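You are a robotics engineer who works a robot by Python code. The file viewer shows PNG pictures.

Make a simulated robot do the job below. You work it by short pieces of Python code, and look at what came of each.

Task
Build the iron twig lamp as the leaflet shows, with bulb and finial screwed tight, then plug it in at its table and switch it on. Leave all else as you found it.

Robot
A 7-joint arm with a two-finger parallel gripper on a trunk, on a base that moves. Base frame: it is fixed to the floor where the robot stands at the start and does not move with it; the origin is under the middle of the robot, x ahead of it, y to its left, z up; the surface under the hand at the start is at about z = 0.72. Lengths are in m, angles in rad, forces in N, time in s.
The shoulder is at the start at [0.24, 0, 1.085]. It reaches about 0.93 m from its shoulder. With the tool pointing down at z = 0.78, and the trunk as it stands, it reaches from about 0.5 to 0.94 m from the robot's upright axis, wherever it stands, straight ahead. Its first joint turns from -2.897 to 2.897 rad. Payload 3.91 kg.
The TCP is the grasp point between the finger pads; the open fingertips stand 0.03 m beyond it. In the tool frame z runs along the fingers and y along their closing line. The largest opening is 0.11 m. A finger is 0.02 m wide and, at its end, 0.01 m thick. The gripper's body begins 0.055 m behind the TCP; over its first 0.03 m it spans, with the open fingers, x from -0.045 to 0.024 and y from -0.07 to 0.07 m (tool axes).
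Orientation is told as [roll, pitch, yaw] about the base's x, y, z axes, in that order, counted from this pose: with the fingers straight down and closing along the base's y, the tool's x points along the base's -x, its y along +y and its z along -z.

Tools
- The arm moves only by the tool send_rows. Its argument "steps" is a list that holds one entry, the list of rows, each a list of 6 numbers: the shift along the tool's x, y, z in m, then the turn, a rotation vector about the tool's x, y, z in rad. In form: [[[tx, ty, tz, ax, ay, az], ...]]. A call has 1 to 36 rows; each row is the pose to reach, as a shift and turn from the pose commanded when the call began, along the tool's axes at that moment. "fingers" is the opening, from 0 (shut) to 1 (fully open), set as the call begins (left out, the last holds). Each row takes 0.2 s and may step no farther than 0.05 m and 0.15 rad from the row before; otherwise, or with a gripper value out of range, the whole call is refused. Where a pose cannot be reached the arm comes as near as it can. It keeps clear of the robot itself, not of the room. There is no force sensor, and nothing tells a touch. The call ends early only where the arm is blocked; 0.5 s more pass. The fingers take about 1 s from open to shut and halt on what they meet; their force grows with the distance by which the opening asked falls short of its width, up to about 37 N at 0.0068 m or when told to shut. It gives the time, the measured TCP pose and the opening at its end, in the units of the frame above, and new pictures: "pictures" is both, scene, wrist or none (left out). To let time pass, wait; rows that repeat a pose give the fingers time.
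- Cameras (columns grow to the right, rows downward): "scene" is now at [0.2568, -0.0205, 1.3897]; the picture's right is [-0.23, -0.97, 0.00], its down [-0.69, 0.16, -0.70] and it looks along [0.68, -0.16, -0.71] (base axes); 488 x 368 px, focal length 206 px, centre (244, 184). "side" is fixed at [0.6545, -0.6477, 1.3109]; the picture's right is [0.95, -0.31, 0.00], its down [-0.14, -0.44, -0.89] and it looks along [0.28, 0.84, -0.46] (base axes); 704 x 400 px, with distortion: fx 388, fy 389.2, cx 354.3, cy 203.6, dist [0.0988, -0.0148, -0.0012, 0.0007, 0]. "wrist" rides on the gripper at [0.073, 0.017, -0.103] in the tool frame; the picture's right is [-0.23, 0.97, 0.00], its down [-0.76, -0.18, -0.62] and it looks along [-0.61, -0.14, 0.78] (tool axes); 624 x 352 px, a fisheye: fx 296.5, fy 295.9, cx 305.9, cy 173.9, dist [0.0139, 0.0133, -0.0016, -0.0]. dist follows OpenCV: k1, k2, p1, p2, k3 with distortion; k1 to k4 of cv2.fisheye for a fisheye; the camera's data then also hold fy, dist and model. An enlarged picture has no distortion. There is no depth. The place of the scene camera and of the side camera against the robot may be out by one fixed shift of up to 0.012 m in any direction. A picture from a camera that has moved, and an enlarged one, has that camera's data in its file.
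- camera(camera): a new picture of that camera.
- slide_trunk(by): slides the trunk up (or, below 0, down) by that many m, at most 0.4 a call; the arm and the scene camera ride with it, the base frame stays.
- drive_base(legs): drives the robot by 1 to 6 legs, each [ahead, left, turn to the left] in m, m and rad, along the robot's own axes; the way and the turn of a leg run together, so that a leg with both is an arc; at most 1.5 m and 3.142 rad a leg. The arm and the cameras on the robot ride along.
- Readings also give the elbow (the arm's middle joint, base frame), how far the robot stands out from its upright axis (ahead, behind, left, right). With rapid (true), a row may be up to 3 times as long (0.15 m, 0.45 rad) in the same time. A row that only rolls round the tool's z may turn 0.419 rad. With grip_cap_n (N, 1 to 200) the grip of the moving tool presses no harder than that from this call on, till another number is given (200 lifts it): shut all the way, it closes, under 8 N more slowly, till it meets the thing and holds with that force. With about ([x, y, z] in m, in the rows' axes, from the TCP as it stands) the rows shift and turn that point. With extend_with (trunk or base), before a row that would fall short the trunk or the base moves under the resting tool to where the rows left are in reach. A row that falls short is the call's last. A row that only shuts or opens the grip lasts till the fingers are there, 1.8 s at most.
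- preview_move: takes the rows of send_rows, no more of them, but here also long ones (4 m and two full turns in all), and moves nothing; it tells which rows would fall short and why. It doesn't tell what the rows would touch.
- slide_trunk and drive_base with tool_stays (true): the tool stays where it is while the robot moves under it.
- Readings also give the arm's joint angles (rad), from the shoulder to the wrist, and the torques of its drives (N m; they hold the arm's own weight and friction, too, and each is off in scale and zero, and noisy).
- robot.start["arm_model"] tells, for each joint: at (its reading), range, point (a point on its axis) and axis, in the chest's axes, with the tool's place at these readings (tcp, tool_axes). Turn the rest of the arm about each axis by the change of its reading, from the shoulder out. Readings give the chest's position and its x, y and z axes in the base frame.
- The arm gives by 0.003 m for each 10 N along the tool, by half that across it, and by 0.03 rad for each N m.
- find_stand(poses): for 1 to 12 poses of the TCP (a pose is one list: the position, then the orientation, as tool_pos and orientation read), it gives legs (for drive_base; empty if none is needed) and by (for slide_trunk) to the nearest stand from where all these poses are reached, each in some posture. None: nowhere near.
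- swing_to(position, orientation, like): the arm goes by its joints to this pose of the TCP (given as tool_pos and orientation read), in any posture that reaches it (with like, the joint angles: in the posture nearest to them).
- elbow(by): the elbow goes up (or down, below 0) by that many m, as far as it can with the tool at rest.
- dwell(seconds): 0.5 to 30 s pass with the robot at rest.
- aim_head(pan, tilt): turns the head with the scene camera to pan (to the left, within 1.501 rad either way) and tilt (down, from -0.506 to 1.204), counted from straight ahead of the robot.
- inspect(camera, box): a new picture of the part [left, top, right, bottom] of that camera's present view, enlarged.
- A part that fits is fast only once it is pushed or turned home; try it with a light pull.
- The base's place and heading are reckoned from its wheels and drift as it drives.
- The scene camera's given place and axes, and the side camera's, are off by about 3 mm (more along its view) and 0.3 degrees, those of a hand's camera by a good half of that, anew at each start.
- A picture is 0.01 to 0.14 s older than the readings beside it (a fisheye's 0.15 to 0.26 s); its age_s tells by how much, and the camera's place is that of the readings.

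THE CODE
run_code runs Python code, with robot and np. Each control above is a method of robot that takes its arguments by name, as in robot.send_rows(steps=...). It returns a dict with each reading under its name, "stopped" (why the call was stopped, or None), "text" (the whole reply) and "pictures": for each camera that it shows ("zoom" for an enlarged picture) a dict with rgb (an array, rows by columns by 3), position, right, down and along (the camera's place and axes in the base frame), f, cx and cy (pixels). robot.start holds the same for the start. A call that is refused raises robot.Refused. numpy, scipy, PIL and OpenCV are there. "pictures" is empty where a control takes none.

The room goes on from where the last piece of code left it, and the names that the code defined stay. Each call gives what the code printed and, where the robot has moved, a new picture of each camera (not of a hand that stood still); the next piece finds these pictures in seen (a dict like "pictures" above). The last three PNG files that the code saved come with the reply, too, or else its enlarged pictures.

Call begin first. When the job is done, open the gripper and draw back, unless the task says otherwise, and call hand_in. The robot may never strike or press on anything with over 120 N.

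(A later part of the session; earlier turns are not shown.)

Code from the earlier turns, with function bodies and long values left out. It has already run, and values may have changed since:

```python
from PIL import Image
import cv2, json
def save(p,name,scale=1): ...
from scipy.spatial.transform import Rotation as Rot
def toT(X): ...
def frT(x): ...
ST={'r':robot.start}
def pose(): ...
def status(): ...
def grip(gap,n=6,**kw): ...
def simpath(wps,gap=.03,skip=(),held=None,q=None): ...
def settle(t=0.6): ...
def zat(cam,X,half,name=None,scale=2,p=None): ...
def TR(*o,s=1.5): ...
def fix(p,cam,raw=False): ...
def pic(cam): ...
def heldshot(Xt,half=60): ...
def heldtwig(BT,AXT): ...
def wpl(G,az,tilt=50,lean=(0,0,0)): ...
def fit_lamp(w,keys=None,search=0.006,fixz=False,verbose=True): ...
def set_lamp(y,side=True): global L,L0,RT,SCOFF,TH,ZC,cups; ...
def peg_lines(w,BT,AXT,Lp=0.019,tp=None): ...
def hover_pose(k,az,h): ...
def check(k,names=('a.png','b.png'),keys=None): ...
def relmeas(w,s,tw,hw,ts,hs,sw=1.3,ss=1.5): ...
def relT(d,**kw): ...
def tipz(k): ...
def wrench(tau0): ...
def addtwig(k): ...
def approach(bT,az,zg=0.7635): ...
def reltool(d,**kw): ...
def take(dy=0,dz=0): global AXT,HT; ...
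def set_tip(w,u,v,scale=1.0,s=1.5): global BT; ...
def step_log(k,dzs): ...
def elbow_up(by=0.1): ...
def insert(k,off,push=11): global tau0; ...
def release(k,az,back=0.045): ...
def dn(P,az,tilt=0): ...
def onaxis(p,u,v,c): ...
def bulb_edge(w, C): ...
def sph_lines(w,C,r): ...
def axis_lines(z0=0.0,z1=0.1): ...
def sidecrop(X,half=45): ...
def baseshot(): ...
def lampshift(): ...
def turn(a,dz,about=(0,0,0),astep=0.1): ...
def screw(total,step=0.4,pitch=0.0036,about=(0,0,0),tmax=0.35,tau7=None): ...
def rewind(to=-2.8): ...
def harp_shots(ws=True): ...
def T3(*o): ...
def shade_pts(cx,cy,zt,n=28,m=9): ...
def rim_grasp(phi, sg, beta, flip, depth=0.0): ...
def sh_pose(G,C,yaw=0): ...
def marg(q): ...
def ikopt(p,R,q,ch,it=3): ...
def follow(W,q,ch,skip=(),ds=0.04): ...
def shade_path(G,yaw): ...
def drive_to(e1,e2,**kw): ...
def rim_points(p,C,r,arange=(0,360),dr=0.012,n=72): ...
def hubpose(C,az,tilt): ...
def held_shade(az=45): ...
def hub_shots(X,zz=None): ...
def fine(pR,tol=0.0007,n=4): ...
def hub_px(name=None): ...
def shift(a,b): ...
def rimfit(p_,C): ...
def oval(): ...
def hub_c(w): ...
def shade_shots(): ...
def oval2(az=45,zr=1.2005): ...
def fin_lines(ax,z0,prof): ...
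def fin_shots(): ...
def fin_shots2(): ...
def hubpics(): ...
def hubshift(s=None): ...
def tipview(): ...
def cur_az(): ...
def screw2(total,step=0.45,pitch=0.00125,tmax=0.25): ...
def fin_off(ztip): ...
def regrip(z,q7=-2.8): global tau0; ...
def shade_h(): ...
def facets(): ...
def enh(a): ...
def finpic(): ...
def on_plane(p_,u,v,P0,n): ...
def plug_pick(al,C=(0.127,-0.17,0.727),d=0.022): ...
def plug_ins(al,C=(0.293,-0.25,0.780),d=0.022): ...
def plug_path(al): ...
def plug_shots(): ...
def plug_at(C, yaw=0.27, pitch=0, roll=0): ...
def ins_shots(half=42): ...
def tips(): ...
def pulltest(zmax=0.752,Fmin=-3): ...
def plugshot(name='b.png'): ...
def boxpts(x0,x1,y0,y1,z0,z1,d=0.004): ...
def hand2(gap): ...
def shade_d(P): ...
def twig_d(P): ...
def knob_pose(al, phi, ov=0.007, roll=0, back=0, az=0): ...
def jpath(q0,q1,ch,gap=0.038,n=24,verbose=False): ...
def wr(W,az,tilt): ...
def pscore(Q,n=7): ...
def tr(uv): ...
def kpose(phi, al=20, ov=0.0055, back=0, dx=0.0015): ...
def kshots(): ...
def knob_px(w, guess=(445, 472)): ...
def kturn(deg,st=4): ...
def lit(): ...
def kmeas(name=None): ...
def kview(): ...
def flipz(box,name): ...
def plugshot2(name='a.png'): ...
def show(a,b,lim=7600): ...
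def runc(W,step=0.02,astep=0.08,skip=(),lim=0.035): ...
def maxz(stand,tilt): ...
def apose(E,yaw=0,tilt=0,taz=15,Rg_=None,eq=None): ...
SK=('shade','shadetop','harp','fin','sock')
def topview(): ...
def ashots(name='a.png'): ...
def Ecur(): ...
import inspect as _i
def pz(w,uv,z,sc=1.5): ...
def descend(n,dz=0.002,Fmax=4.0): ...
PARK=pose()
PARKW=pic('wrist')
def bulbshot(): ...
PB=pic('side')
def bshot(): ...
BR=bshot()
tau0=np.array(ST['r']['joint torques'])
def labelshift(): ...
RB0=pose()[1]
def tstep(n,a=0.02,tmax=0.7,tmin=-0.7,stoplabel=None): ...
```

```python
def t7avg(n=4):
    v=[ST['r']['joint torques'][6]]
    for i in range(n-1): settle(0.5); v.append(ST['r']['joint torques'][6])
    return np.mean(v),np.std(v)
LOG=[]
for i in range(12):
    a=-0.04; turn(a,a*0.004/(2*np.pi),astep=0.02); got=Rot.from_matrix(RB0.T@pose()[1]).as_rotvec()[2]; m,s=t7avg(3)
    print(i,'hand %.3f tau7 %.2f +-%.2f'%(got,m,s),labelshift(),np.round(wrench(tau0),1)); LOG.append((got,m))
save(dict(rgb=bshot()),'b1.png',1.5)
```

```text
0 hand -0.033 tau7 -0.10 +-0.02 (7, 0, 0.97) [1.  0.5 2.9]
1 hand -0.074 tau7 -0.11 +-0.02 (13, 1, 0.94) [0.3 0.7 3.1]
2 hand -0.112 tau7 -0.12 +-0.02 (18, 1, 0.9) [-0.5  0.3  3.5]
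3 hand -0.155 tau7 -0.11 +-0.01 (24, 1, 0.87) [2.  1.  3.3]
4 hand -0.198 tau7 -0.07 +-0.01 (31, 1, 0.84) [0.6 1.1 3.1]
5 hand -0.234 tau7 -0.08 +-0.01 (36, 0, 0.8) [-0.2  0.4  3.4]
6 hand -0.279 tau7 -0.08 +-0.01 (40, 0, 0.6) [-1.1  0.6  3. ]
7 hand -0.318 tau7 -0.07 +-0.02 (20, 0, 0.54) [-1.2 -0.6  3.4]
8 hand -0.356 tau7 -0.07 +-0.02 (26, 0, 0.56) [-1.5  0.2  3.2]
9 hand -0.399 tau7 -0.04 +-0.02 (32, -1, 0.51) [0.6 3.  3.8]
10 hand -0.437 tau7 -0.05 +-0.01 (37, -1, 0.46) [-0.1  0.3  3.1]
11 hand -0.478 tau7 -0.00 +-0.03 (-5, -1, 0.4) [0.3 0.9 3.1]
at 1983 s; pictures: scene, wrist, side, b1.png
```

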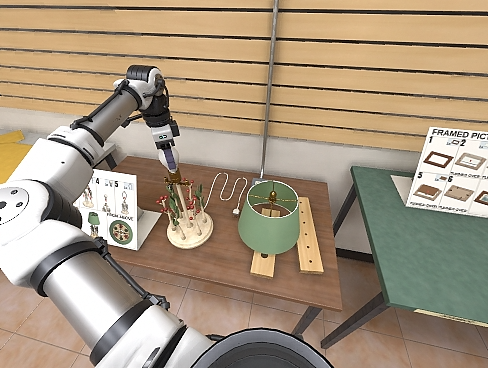

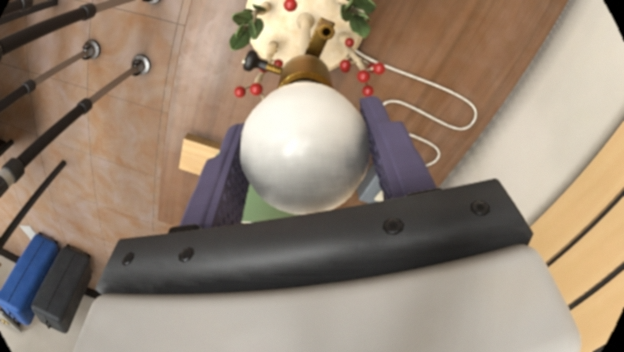

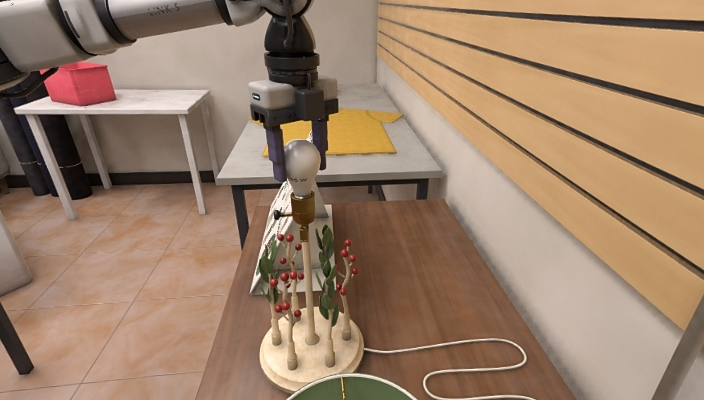

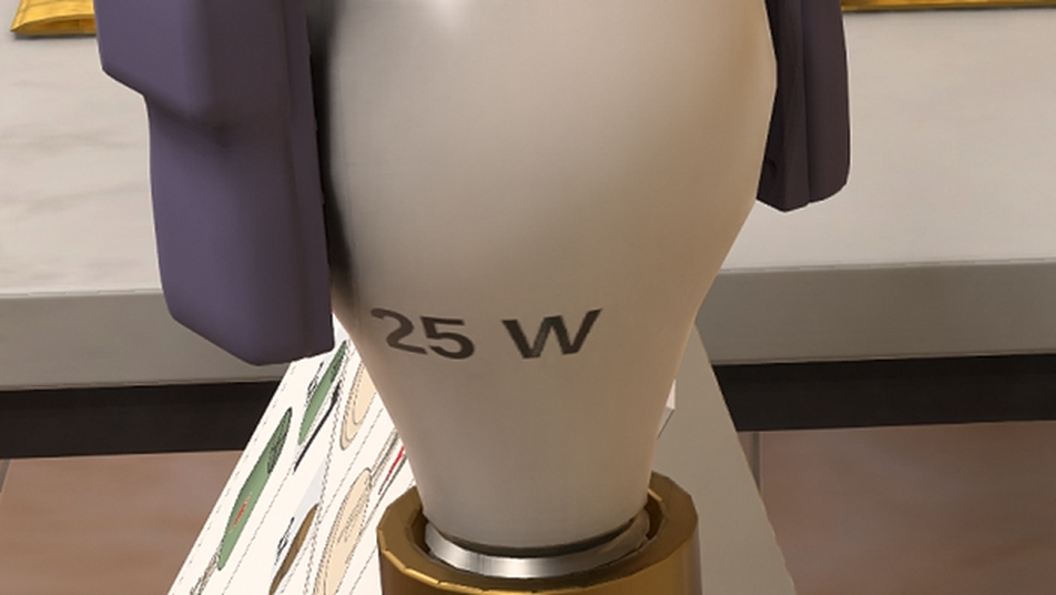

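```python
for i in range(22):
    got=Rot.from_matrix(RB0.T@pose()[1]).as_rotvec()[2]
    a=0.05 if got<-0.06 else 0.01
    turn(a,a*0.004/(2*np.pi),astep=0.02); got=Rot.from_matrix(RB0.T@pose()[1]).as_rotvec()[2]; m,s=t7avg(2)
    print(i,'hand %.3f tau7 %.2f +-%.2f'%(got,m,s),labelshift(),lampshift(),np.round(wrench(tau0),1))
    if m>0.5: break
save(dict(rgb=bshot()),'b1.png',1.5)
```

```text
0 hand -0.427 tau7 0.01 +-0.03 (36, -1, 0.47) [(0, 0), (0, 0), (0, 0)] [0.  1.3 3.4]
1 hand -0.380 tau7 0.06 +-0.00 (30, -1, 0.54) [(0, 0), (0, 0), (0, 0)] [-2.   0.2  2.6]
2 hand -0.330 tau7 0.01 +-0.02 (22, 0, 0.55) [(0, 0), (0, 0), (0, 0)] [1.2 1.7 3.2]
3 hand -0.281 tau7 0.06 +-0.00 (40, 0, 0.54) [(0, 0), (0, 0), (0, 0)] [-0.9  0.9  2.3]
4 hand -0.230 tau7 0.09 +-0.01 (35, 1, 0.8) [(0, 0), (0, 0), (0, 0)] [1.1 1.3 3.4]
5 hand -0.179 tau7 0.07 +-0.02 (28, 1, 0.85) [(0, 0), (0, 0), (0, 0)] [0.6 0.7 2.6]
6 hand -0.128 tau7 0.12 +-0.02 (21, 1, 0.89) [(0, 0), (0, 0), (0, 0)] [0.2 0.7 2.3]
7 hand -0.081 tau7 0.10 +-0.01 (14, 1, 0.93) [(0, 0), (0, 0), (0, 0)] [1.1 1.5 3.5]
8 hand -0.033 tau7 0.10 +-0.03 (7, 1, 0.97) [(0, 0), (0, 0), (0, 0)] [1.2 1.3 3.6]
9 hand -0.026 tau7 0.12 +-0.02 (5, 0, 0.97) [(0, 0), (0, 0), (0, 0)] [1.6 1.4 2.6]
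10 hand -0.012 tau7 0.15 +-0.01 (4, 0, 0.99) [(0, 0), (0, 0), (0, 0)] [1.4 1.7 2.8]
11 hand -0.003 tau7 0.10 +-0.02 (3, 0, 0.98) [(0, 0), (0, 0), (0, 0)] [0.  1.1 3.3]
12 hand 0.002 tau7 0.09 +-0.00 (1, 0, 0.99) [(0, 0), (0, 0), (0, 0)] [0.8 0.8 3.1]
13 hand 0.019 tau7 0.17 +-0.01 (0, 0, 0.99) [(0, 0), (0, 0), (0, 0)] [1.  0.6 3. ]
14 hand 0.019 tau7 0.26 +-0.00 (0, 0, 0.99) [(0, 0), (0, 0), (0, 0)] [1.8 1.5 3.3]
15 hand 0.021 tau7 0.73 +-0.01 (0, 0, 0.99) [(0, 0), (0, 0), (0, 0)] [2.2 0.8 3.3]
at 2010 s; pictures: scene, wrist, side, b1.png
```

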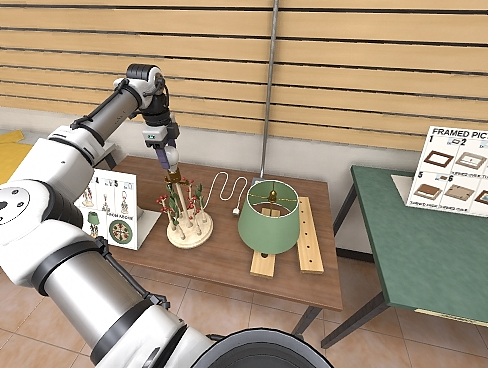

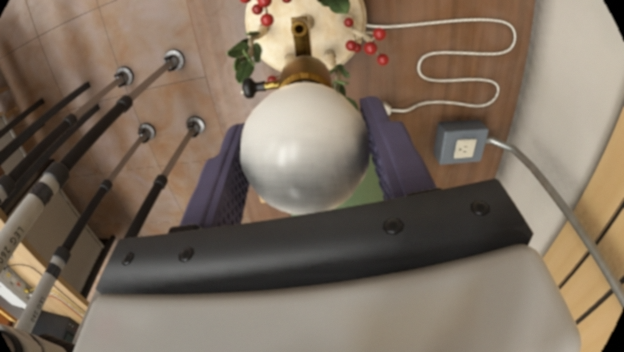

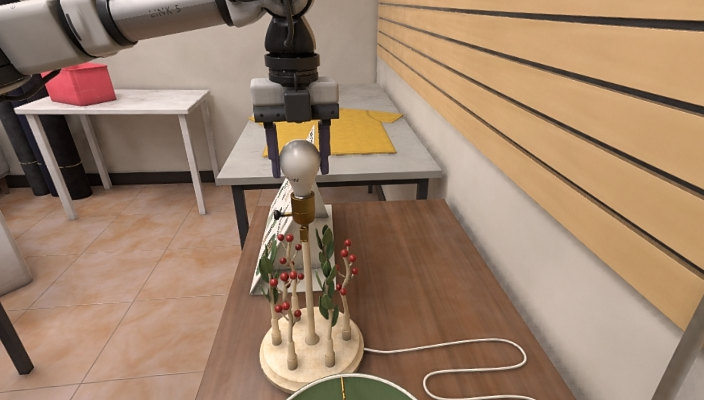

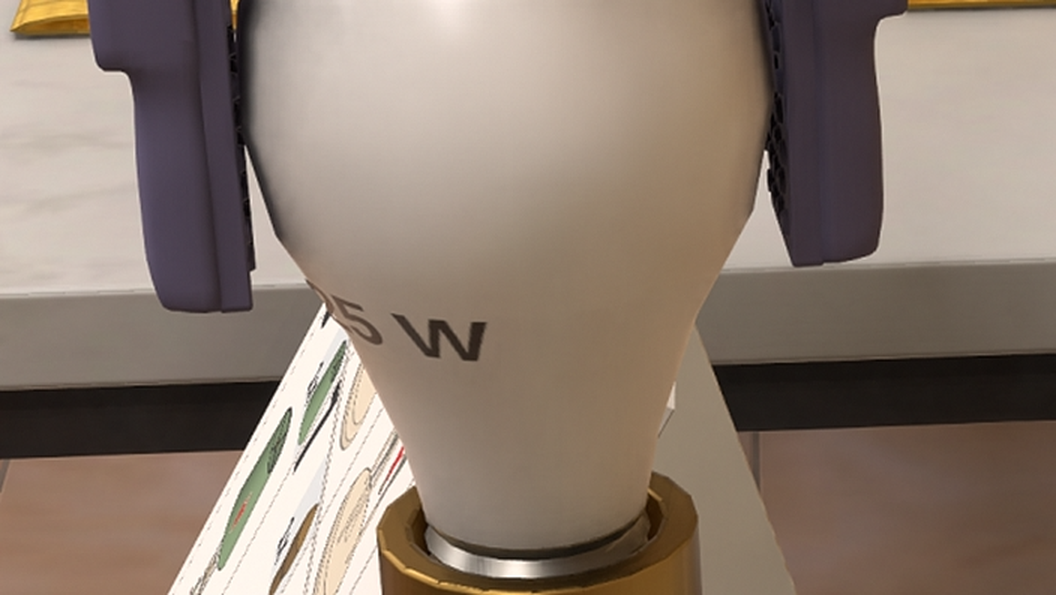

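```python
grip(0.085,8,grip_cap_n=200); settle(); print(labelshift(),lampshift())
relT([0,0,0.03]); relT([0,0,0.04]); print(labelshift(),lampshift()); status()
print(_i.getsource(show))
import linecache
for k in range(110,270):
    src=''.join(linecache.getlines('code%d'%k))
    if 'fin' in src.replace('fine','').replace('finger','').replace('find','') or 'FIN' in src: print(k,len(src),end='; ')
```

```text
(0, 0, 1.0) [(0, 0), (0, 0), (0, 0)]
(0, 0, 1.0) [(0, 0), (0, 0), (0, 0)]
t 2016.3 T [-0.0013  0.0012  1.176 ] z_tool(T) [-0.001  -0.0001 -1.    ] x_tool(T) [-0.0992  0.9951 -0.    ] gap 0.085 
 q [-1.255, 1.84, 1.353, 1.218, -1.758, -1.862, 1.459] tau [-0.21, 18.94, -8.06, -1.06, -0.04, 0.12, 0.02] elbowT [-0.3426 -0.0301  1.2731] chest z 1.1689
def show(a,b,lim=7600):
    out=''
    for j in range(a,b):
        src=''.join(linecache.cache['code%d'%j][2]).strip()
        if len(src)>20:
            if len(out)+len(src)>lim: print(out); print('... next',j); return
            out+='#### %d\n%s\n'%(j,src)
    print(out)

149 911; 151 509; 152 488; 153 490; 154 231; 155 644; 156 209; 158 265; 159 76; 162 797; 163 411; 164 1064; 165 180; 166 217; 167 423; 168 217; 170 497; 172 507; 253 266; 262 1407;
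at 2016 s; pictures: scene, wrist, side, 3907_zoom.png, 3912_zoom.png, 3913_zoom.png
```

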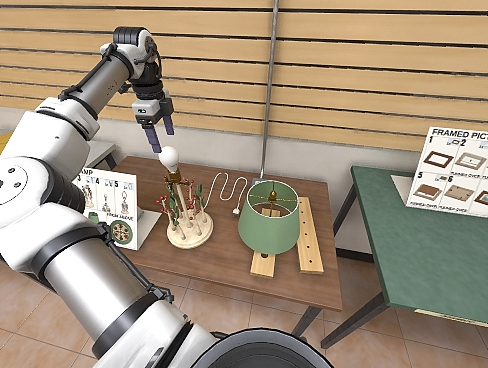

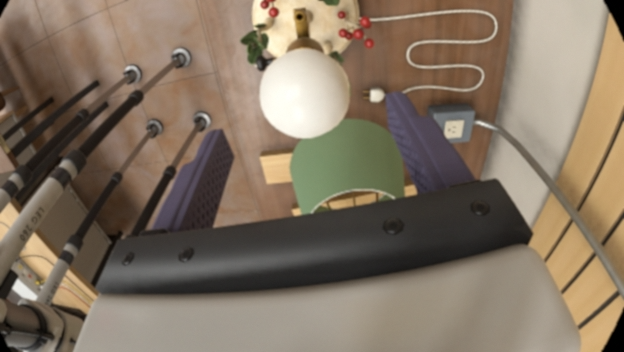

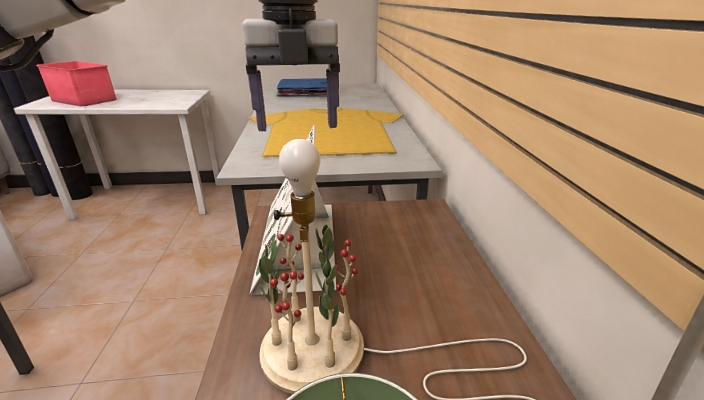

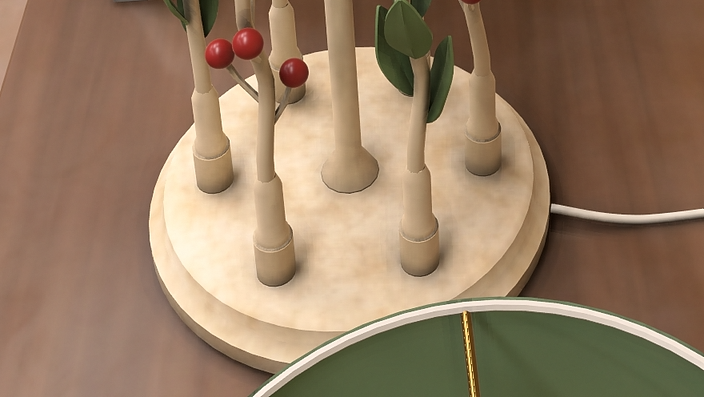

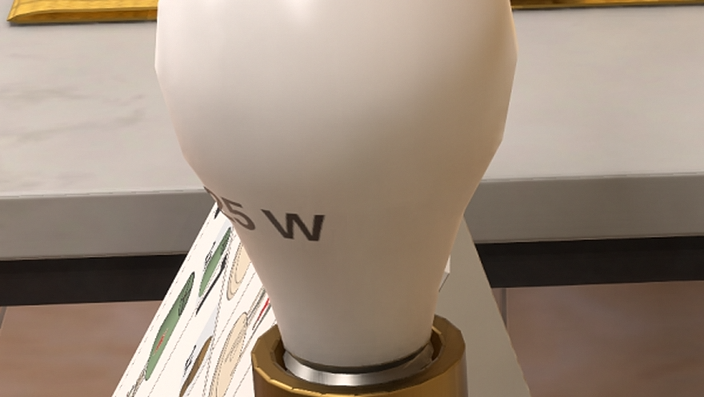

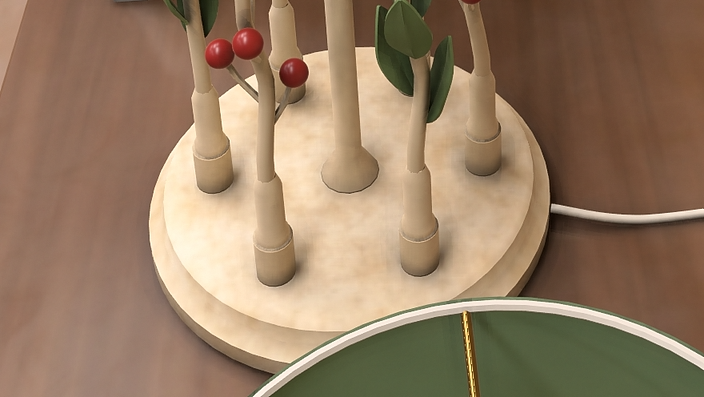

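```python
show(160,176)
```

```text
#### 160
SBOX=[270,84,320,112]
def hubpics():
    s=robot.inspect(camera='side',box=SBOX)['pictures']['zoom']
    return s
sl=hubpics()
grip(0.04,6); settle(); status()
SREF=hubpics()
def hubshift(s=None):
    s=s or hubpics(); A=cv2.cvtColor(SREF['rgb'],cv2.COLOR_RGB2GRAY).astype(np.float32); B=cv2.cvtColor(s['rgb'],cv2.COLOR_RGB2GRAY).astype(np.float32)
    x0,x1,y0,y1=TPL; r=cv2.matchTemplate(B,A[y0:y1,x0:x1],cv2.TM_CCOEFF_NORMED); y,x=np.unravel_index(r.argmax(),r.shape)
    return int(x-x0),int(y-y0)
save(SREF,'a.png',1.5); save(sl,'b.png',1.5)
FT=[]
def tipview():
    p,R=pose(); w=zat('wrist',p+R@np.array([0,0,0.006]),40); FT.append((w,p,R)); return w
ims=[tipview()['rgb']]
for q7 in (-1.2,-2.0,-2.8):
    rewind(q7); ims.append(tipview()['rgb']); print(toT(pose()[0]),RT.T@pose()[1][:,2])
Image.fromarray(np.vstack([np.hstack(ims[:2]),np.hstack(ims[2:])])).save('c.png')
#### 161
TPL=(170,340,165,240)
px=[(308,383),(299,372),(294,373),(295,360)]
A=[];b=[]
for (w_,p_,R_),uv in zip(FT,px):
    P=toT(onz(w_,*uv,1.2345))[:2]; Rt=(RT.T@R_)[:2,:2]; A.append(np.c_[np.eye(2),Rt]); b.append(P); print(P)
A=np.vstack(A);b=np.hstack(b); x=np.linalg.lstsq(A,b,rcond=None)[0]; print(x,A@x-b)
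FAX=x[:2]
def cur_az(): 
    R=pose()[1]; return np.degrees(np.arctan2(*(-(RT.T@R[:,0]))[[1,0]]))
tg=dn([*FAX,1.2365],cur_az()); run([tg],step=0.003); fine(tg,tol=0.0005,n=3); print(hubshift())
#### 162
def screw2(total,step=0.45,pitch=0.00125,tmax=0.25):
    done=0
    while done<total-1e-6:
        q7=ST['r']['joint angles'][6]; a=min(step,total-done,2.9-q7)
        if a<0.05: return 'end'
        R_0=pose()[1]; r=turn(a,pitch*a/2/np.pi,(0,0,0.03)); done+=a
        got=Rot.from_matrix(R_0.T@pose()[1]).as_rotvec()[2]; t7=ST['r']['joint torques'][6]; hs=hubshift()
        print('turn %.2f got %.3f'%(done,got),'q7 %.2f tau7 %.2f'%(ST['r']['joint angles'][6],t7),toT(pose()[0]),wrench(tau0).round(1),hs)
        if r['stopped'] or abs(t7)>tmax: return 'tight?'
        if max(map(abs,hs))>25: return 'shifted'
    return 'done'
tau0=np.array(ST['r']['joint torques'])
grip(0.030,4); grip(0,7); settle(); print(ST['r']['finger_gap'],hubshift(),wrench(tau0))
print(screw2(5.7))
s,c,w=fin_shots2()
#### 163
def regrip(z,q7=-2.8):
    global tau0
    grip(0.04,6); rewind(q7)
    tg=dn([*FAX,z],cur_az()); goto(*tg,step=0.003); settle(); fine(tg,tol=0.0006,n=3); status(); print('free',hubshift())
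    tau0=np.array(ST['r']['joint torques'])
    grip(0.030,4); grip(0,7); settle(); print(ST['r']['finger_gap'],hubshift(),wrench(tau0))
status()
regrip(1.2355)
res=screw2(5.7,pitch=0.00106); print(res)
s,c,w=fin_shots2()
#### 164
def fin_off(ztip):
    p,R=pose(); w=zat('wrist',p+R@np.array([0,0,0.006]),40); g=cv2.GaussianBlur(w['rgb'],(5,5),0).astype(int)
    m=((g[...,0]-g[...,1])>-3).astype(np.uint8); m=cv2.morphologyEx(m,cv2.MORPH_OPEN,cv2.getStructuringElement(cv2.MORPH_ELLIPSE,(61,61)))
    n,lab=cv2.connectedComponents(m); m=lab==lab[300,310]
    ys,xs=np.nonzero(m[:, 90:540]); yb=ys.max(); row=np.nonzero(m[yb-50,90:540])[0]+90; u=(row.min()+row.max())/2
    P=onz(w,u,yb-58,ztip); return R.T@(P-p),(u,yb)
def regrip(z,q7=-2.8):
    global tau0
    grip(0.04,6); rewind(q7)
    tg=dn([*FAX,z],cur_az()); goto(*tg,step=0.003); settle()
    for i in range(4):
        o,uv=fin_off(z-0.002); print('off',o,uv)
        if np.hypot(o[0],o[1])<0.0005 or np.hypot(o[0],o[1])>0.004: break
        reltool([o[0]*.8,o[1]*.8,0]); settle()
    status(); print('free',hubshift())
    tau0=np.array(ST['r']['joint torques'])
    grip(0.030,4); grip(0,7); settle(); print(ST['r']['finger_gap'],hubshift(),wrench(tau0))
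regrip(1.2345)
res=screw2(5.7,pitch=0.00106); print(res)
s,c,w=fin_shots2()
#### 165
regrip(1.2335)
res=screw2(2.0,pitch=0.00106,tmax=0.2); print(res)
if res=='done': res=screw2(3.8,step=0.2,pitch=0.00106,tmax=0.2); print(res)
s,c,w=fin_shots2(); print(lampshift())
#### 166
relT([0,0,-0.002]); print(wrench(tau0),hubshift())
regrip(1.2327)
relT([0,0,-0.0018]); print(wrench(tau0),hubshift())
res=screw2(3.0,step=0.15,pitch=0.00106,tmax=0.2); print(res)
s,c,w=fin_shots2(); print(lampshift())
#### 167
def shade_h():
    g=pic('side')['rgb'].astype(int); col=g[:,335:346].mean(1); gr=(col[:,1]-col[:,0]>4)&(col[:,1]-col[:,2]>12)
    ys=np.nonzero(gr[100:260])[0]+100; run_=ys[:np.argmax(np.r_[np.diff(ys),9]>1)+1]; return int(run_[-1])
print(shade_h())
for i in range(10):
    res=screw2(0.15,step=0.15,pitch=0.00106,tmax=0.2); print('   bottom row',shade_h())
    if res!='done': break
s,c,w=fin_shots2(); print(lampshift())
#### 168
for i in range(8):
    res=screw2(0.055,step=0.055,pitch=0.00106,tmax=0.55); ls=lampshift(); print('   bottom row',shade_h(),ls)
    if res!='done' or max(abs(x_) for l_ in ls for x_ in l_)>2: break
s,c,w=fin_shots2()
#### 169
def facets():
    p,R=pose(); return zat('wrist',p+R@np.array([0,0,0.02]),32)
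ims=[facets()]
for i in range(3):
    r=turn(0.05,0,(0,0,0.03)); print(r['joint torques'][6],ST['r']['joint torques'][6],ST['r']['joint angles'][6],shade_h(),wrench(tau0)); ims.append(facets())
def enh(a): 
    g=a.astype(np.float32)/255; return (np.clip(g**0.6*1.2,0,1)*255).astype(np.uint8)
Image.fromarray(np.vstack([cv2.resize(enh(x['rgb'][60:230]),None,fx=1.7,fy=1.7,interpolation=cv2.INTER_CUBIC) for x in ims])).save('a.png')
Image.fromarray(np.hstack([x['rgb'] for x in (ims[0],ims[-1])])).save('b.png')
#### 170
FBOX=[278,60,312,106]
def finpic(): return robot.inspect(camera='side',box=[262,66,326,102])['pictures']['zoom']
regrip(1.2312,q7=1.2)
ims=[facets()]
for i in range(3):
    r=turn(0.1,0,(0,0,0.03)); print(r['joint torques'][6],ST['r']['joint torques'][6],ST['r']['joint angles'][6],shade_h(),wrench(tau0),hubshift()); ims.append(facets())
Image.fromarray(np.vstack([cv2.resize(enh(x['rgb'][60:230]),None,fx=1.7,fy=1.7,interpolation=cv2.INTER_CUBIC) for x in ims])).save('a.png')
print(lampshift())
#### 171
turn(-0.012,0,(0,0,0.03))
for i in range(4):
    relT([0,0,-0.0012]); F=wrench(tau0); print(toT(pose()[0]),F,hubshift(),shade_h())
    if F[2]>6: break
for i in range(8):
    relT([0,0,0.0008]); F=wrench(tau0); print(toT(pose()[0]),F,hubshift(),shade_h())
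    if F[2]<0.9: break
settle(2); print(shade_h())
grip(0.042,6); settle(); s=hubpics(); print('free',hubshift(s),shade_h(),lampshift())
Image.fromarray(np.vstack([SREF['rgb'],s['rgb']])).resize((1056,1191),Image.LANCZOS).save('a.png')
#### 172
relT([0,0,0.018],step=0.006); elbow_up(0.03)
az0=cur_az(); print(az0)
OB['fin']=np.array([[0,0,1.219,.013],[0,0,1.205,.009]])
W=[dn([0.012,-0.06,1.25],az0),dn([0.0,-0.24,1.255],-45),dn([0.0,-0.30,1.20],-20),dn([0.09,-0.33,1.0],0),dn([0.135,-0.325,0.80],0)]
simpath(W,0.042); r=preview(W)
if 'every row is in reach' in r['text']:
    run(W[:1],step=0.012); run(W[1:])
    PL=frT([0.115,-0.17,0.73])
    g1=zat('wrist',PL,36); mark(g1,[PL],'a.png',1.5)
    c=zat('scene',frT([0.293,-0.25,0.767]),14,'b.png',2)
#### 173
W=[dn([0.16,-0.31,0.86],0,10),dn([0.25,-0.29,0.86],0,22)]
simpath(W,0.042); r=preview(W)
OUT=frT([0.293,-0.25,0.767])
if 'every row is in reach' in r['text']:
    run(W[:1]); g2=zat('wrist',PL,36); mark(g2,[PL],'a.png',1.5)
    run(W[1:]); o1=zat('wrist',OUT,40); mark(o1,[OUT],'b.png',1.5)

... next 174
at 2016 s; pictures: none, as the robot has not moved
```

```python
show(250,263)
```

```text
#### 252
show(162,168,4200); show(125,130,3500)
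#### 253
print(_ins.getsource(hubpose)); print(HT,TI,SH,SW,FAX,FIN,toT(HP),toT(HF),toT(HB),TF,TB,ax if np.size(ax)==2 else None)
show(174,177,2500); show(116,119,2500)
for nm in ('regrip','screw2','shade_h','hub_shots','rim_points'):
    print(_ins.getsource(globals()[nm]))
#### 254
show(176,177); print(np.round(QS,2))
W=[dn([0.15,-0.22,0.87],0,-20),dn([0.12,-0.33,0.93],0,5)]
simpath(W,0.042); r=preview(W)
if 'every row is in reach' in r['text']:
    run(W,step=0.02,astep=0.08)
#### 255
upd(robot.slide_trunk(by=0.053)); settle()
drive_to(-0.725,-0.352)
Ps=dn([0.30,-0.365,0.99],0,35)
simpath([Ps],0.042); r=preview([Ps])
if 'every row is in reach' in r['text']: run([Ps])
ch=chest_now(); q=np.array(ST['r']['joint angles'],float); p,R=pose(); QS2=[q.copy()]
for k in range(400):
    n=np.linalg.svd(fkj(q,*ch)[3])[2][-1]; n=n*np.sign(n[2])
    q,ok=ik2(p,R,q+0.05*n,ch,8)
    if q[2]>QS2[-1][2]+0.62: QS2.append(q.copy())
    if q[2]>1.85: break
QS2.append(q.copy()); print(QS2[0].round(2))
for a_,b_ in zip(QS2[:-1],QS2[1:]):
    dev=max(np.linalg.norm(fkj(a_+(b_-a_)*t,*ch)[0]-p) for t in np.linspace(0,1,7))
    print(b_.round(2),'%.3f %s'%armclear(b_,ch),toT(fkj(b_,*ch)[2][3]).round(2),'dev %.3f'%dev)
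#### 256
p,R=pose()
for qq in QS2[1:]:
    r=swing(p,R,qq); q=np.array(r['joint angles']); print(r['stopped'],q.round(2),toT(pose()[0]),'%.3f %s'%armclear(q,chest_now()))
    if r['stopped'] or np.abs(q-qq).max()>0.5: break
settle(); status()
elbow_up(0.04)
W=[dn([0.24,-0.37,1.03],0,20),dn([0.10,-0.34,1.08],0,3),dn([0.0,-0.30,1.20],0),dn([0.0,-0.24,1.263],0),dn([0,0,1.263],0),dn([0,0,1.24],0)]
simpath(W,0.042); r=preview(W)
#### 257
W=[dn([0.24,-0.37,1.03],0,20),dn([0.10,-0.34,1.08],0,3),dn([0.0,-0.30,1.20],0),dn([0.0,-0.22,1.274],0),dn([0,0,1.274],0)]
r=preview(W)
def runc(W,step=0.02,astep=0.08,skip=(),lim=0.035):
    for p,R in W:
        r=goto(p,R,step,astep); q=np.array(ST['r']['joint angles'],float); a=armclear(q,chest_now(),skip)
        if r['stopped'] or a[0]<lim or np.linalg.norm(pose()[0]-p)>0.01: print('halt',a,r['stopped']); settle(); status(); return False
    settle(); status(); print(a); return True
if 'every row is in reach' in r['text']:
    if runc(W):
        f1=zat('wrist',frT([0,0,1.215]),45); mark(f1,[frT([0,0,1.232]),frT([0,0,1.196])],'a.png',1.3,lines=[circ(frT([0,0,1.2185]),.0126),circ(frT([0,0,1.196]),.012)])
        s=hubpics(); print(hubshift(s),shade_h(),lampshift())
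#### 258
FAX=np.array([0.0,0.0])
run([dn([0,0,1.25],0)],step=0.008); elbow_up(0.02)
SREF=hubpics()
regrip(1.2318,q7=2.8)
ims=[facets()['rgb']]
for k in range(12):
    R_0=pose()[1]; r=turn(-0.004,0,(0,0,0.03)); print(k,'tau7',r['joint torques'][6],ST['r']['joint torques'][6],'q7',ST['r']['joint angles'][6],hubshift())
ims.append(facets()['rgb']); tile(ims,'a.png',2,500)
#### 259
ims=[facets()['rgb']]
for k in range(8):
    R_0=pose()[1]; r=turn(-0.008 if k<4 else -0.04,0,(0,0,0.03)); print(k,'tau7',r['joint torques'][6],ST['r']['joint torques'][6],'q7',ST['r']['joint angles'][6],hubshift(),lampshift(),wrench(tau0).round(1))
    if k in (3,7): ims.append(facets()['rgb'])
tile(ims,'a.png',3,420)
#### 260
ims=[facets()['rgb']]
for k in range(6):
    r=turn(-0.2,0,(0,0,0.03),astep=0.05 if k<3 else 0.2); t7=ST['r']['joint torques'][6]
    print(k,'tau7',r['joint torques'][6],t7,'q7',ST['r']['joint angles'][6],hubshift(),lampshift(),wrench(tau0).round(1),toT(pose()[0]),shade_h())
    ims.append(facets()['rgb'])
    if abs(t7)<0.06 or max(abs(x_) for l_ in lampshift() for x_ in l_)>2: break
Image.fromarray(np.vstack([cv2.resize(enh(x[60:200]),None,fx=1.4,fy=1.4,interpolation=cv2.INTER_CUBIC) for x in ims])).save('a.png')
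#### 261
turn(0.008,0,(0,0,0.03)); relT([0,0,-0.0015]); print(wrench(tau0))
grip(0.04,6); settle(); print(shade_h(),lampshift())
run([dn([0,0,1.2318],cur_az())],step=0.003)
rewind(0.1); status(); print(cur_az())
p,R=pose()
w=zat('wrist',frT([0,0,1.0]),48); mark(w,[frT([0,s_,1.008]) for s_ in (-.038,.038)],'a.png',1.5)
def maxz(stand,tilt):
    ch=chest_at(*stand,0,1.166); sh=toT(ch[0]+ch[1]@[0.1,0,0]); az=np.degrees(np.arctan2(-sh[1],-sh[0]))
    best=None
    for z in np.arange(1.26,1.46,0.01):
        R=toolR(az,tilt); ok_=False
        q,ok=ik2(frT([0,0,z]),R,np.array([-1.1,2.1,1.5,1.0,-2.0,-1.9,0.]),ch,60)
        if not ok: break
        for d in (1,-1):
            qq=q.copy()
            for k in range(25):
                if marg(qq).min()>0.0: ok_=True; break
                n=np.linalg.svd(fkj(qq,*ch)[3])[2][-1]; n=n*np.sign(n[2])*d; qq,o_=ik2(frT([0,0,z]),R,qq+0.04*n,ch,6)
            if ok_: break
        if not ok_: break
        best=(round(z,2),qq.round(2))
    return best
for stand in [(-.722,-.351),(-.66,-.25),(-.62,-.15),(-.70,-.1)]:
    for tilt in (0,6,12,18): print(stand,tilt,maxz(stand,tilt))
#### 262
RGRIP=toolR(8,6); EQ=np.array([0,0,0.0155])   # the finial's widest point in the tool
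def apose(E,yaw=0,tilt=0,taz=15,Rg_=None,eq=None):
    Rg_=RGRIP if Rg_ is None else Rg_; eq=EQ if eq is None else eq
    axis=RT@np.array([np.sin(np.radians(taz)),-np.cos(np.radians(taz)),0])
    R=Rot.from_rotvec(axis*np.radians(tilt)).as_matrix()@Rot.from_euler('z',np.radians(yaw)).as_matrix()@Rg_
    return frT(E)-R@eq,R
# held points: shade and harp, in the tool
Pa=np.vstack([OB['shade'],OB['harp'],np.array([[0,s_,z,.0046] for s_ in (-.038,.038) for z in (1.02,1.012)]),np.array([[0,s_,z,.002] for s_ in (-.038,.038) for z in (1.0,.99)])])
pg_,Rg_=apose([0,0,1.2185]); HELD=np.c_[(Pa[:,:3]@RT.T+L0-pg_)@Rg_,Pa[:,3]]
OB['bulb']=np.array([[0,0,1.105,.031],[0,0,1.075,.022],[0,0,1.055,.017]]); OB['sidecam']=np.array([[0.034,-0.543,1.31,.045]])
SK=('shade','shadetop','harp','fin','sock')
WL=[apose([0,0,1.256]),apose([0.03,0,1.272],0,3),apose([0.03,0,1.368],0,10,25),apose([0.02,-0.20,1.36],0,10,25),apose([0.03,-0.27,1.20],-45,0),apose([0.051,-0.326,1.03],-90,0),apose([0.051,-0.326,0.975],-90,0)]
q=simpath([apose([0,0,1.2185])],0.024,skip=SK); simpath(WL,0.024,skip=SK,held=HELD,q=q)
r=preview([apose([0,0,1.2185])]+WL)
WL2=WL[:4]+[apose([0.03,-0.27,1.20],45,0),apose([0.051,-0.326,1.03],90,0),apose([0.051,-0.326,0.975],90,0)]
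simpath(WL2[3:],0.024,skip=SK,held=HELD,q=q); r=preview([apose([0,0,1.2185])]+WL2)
at 2016 s; pictures: none, as the robot has not moved
```

```python
import os
fs=sorted(os.listdir('.'))
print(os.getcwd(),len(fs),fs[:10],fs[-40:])
show(140,150,5500)
```

```text
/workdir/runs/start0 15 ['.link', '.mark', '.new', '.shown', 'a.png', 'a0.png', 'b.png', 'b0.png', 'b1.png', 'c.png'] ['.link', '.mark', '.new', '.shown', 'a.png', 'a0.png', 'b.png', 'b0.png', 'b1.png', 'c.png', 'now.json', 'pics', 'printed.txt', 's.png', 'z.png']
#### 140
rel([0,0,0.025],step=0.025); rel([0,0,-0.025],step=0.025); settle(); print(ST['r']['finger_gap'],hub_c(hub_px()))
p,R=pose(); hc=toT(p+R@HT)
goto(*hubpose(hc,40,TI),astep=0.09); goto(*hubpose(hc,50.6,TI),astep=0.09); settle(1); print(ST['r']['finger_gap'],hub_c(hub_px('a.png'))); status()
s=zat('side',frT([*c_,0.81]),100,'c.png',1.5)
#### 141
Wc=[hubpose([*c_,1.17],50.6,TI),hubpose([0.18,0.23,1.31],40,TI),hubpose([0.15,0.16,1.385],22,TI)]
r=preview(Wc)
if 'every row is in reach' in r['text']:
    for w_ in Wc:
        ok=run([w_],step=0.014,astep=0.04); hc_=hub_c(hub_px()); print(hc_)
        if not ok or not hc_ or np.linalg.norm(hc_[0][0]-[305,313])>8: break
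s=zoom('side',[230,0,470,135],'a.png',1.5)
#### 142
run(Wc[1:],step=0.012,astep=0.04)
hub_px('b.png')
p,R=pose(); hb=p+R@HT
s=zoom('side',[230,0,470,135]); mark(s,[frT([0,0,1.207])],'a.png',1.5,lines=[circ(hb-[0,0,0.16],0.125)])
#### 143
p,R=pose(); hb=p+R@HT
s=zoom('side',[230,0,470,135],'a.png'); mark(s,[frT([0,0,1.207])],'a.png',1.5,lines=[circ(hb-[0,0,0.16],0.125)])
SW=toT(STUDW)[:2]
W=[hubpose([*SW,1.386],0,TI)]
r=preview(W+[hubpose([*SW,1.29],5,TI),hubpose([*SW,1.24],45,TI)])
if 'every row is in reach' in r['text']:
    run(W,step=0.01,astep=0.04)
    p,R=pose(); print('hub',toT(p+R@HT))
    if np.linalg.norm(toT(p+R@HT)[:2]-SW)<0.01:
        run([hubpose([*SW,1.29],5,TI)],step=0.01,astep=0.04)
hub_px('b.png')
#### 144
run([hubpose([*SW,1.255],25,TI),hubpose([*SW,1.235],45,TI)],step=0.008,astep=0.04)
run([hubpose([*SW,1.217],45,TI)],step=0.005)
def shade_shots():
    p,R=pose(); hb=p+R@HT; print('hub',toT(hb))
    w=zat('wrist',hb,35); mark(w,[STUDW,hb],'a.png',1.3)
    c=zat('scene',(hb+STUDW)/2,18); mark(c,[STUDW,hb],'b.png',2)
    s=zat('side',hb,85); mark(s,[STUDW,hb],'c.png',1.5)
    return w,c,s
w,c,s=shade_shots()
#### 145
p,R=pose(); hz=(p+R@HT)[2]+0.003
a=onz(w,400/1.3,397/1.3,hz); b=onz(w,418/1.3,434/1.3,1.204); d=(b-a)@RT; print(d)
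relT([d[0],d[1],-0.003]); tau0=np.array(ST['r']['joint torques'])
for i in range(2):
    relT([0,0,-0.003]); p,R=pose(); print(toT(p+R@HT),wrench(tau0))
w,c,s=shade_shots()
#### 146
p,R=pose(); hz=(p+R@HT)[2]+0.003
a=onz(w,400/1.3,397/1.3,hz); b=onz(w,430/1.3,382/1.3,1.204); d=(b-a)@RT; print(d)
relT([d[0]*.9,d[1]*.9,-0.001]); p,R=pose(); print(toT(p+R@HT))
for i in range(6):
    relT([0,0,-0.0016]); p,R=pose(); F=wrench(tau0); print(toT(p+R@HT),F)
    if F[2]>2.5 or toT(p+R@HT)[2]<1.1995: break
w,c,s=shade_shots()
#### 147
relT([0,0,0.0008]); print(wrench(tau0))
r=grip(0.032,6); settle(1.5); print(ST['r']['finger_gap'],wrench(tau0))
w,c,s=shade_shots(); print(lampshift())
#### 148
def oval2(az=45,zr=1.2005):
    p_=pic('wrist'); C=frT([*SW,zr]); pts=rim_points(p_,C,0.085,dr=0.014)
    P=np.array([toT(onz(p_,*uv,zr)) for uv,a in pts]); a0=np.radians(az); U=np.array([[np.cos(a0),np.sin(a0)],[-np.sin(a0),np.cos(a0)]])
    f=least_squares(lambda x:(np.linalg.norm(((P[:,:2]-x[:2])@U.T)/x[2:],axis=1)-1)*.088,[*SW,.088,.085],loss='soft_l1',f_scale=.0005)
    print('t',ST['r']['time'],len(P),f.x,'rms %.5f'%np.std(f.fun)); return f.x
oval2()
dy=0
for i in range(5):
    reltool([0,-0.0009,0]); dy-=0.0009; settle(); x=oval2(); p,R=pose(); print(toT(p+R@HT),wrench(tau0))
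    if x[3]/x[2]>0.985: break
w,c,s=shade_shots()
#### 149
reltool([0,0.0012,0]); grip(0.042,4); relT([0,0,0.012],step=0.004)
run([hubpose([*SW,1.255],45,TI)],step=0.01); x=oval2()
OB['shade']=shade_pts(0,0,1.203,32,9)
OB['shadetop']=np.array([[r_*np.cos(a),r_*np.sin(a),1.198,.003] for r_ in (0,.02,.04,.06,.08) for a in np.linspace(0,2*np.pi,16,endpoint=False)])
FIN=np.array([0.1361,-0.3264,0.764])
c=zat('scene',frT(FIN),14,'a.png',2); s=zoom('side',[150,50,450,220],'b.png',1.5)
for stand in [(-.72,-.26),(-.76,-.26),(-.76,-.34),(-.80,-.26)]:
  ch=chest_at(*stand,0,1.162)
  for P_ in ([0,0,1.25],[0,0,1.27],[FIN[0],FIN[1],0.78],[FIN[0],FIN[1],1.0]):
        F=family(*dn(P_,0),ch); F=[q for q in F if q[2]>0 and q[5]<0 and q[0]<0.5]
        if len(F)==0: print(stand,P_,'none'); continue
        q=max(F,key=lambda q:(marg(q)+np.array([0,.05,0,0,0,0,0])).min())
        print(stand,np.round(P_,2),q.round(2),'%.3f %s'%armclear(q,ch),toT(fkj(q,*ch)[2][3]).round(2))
at 2016 s; pictures: none, as the robot has not moved
```

```python
ps=sorted(os.listdir('pics'),key=lambda s:(len(s.split('_')[0]),s))
print(len(ps),ps[:8],ps[-8:])
from collections import Counter
print(Counter(p.split('_',1)[-1] for p in ps))
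```

```text
4310 ['000_scene.json', '000_scene.png', '000_side.json', '000_side.png', '000_wrist.json', '000_wrist.png', '001_scene.json', '001_scene.png'] ['3913_zoom.json', '3913_zoom.png', '3914_scene.json', '3914_scene.png', '3914_side.json', '3914_side.png', '3914_wrist.json', '3914_wrist.png']
Counter({'zoom.json': 831, 'zoom.png': 831, 'wrist.json': 606, 'wrist.png': 606, 'side.json': 399, 'side.png': 399, 'scene.json': 319, 'scene.png': 319})
at 2016 s; pictures: none, as the robot has not moved
```

```python
def sh_rows(g):
    g=g.astype(int); col=g[:,335:346].mean(1); gr=(col[:,1]-col[:,0]>4)&(col[:,1]-col[:,2]>12)
    ys=np.nonzero(gr[110:260])[0]+110
    if len(ys)<60: return None
    run_=ys[:np.argmax(np.r_[np.diff(ys),9]>1)+1]; return int(run_[-1])
out=[]
for p_ in ps:
    if p_.endswith('_side.png'):
        h=sh_rows(np.array(Image.open('pics/'+p_).convert('RGB')))
        if h and 180<h<259: out.append((int(p_.split('_')[0]),h))
print(out)
```

```text
[(1647, 209), (1649, 209), (1688, 233), (1691, 233), (1705, 237), (1707, 237), (1719, 237), (1726, 237), (1739, 237), (1755, 237), (1775, 237), (1783, 237), (1789, 237), (1798, 237), (1804, 237), (1821, 238), (1827, 237), (1846, 237), (1852, 237), (1871, 237), (1881, 237), (1925, 237), (1931, 237), (1987, 237), (1993, 238), (2050, 237), (2056, 237), (2146, 237), (2153, 237), (2250, 223), (2257, 223), (2258, 223), (2262, 222), (2266, 222), (2270, 222), (2274, 221), (2278, 220), (2279, 220), (2286, 220), (2291, 221), (2296, 222), (2301, 222), (2306, 223), (2311, 223), (2316, 229), (2321, 236), (2326, 235), (2327, 235), (2333, 235), (2338, 233), (2343, 236), (2348, 237), (2351, 237), (2378, 237), (2384, 237), (2390, 237), (2395, 237), (2401, 235), (2405, 231), (2409, 226), (2413, 220), (2417, 220), (2421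, 220), (2425, 220), (2429, 221), (2433, 237), (2435, 237), (2439, 237), (2441, 237), (2458, 237), (2468, 237), (2480, 238), (2490, 237), (2501, 237), (2509, 237), (2514, 237), (2535, 237), (2549, 237), (2559, 237), (2568, 237), (2591, 237), (2596, 237), (2619, 237), (2630, 237), (2639, 237), (2650, 237), (2669, 237), (2682, 237), (2707, 237), (2730, 237), (2749, 237), (2776, 237), (2793, 237), (2818, 237), (2825, 237), (2834, 237), (2861, 237), (2880, 237), (2895, 237), (2899, 237), (2900, 237), (2907, 237), (2910, 237), (2914, 237), (2918, 237), (2921, 237), (2933, 237), (2953, 237), (2961, 237), (2963, 237), (2969, 237), (2972, 237), (2978, 237), (2980, 237), (2988, 237), (2995, 237), (2997, 237), (2998, 237), (3002, 237), (3005, 237), (3010, 237), (3013, 237), (3015, 237), (3018, 237), (3022, 237), (3024, 237), (3030, 237), (3032, 237), (3037, 237), (3041, 237), (3045, 237), (3049, 237), (3052, 237), (3054, 237), (3057, 237), (3072, 237), (3075, 237), (3078, 237), (3082, 237), (3090, 237), (3092, 237), (3131, 237), (3133, 237), (3166, 237), (3168, 237), (3188, 237), (3190, 237), (3200, 237), (3211, 237), (3225, 237), (3230, 237), (3255, 237), (3268, 237), (3279, 237), (3297, 237), (3302, 237), (3310, 237), (3332, 237), (3334, 237), (3397, 237), (3436, 237), (3443, 237), (3451, 237), (3459, 237), (3467, 237), (3475, 237), (3483, 237), (3487, 237), (3494, 236), (3502, 236), (3505, 236), (3515, 236), (3518, 233), (3521, 232), (3524, 229), (3528, 227), (3531, 227), (3534, 229), (3537, 233), (3539, 233), (3542, 235), (3546, 235), (3554, 235), (3559, 235), (3563, 237), (3568, 235), (3574, 232), (3580, 229), (3586, 227), (3592, 224), (3598, 221), (3604, 218), (3608, 218), (3612, 204), (3613, 204), (3615, 204)]
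at 2016 s; pictures: none, as the robot has not moved
```

```python
ims=[]
for k in (2153,2257,2286,2351,2421,2433,3528,3563):
    g=np.array(Image.open('pics/%d_side.png'%k).convert('RGB'))[20:270,200:410]
    g=cv2.resize(g,None,fx=1.6,fy=1.6,interpolation=cv2.INTER_CUBIC); cv2.putText(g,str(k),(5,20),0,0.7,(255,0,0),2); ims.append(g)
Image.fromarray(np.vstack([np.hstack(ims[:4]),np.hstack(ims[4:])])).save('a.png')
zs=[int(p_.split('_')[0]) for p_ in ps if p_.endswith('_zoom.png') and 2140<int(p_.split('_')[0])<2445]
print(zs)
```

```text
[2142, 2145, 2147, 2149, 2151, 2152, 2156, 2163, 2168, 2173, 2178, 2182, 2186, 2189, 2192, 2195, 2198, 2201, 2204, 2207, 2210, 2213, 2216, 2219, 2222, 2225, 2228, 2231, 2234, 2237, 2240, 2243, 2246, 2249, 2251, 2253, 2255, 2256, 2261, 2265, 2269, 2273, 2277, 2280, 2282, 2284, 2285, 2289, 2290, 2294, 2295, 2299, 2300, 2304, 2305, 2309, 2310, 2314, 2315, 2319, 2320, 2324, 2325, 2328, 2330, 2332, 2335, 2340, 2345, 2350, 2358, 2363, 2368, 2369, 2373, 2375, 2379, 2381, 2385, 2387, 2391, 2393, 2394, 2400, 2404, 2408, 2412, 2416, 2420, 2424, 2428, 2432, 2438, 2440]
at 2016 s; pictures: a.png
```

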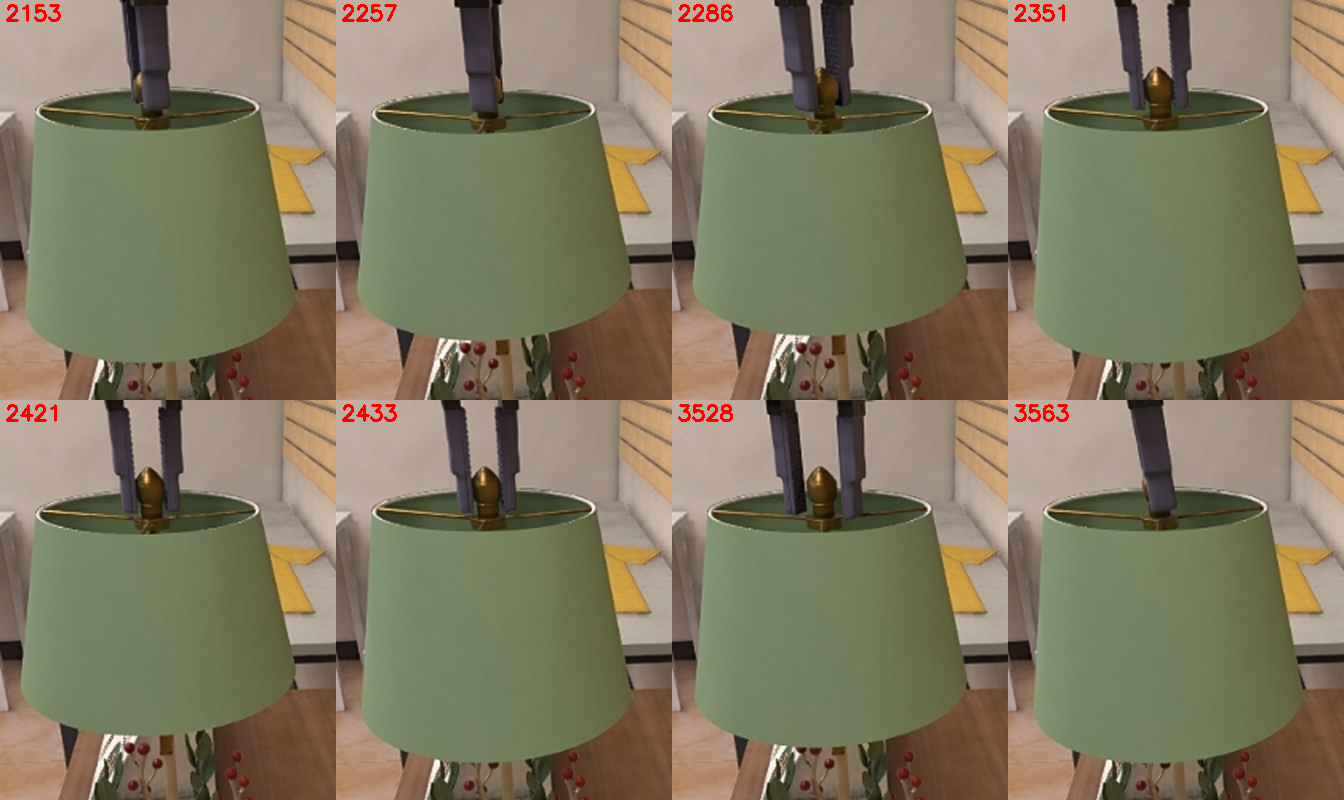

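```python
pk,Rk=PARK
W=[dn([0.0,0.0,1.21],-82),dn([0.04,-0.25,1.21],-82),(pk+[0,0,0.12],Rk),(pk+[0,0,0.045],Rk)]
simpath(W,0.085,skip=SK)
ok=runc(W[:2],step=0.02,astep=0.06,skip=SK)
grip(0.040,n=5)
ok=ok and runc(W[2:],step=0.015,astep=0.06,skip=SK)
```

```text
wp [0.   0.   1.21] True arm 0.122 bulb hand 0.040 bulb lim 0.10 j6 [-1.23  1.89  1.34  1.15 -1.78 -1.91  1.44] elb [-0.34 -0.04  1.29]
wp [ 0.04 -0.25  1.21] True arm 0.140 bulb hand 0.056 bulb lim 0.10 j6 [-0.97  1.93  1.32  1.46 -1.92 -1.85  0.85] elb [-0.27 -0.09  1.31]
wp [ 0.047 -0.324  1.088] True arm 0.131 sidecam hand 0.100 parked lim 0.19 j6 [-0.92  1.75  1.43  1.65 -1.83 -1.62  0.68] elb [-0.24 -0.09  1.24]
wp [ 0.047 -0.324  1.014] True arm 0.112 parked hand 0.037 parked lim 0.41 j6 [-0.93  1.66  1.53  1.7  -1.73 -1.52  0.67] elb [-0.24 -0.08  1.2 ]
t 2020.9 T [ 0.041  -0.2495  1.2099] z_tool(T) [ 0.0001 -0.001  -1.    ] x_tool(T) [-0.1389  0.9903 -0.001 ] gap 0.085 
 q [-0.967, 1.932, 1.318, 1.454, -1.915, -1.847, 0.857] tau [-0.3, 16.4, -8.59, -2.38, 0.03, 0.09, 0.0] elbowT [-0.2675 -0.0907  1.3062] chest z 1.1699
(np.float64(0.20136653809793886), 'sidecam')
t 2027.2 T [ 0.0476 -0.3248  1.0134] z_tool(T) [ 0.0074 -0.1088 -0.994 ] x_tool(T) [-0.1401  0.9841 -0.1088] gap 0.0404 
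 q [-0.927, 1.663, 1.529, 1.691, -1.742, -1.52, 0.672] tau [-0.26, 16.99, -9.73, -1.06, -0.09, 0.12, 0.03] elbowT [-0.2372 -0.0808  1.2036] chest z 1.1682
(np.float64(0.11094826136708427), 'parked')
at 2027 s; pictures: scene, wrist, side
```

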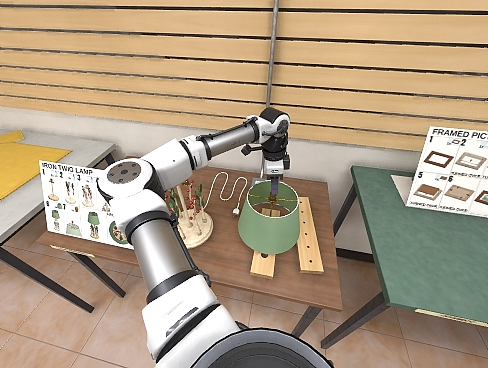

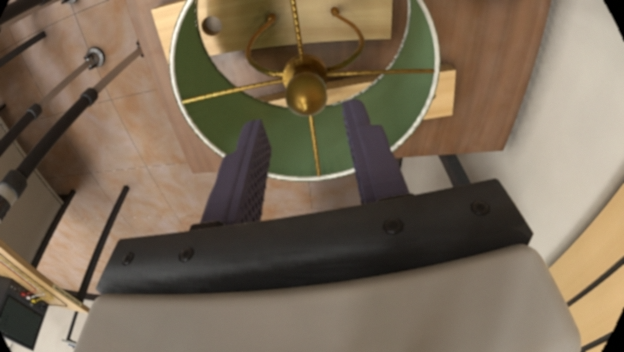

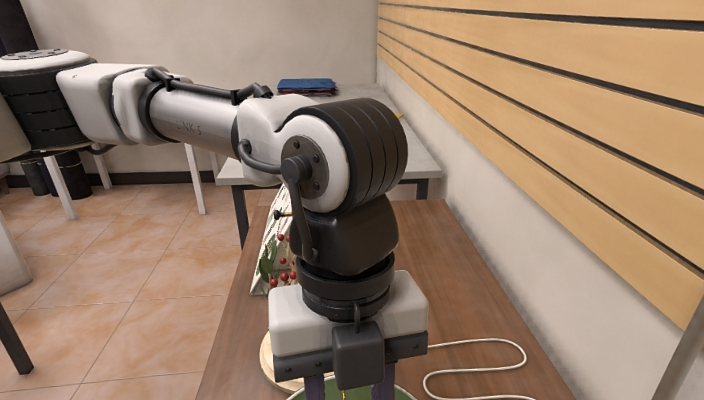

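```python
runc([(pk+[0,0,0.002],Rk)],step=0.008,astep=0.04,skip=SK+('parked',))
w=ashots('a.png'); cur=pic('wrist')
def side_by(a,b,box=(230,0,380,190),sc=4,name='b.png'):
    x0,y0,x1,y1=box
    Image.fromarray(np.hstack([cv2.resize(x['rgb'][y0:y1,x0:x1],None,fx=sc,fy=sc,interpolation=cv2.INTER_CUBIC) for x in (a,b)])).save(name)
side_by(PARKW,cur)
```

```text
t 2029.4 T [ 0.0465 -0.3227  0.97  ] z_tool(T) [ 0.0152 -0.1067 -0.9942] x_tool(T) [-0.1401  0.9843 -0.1078] gap 0.0404 
 q [-0.932, 1.606, 1.592, 1.707, -1.67, -1.461, 0.67] tau [0.12, 16.66, -9.46, -0.44, -0.11, 0.11, -0.02] elbowT [-0.2419 -0.0762  1.179 ] chest z 1.1698
(np.float64(0.14102334128300031), 'bulb')
at 2029 s; pictures: scene, wrist, side, a.png, b.png
```

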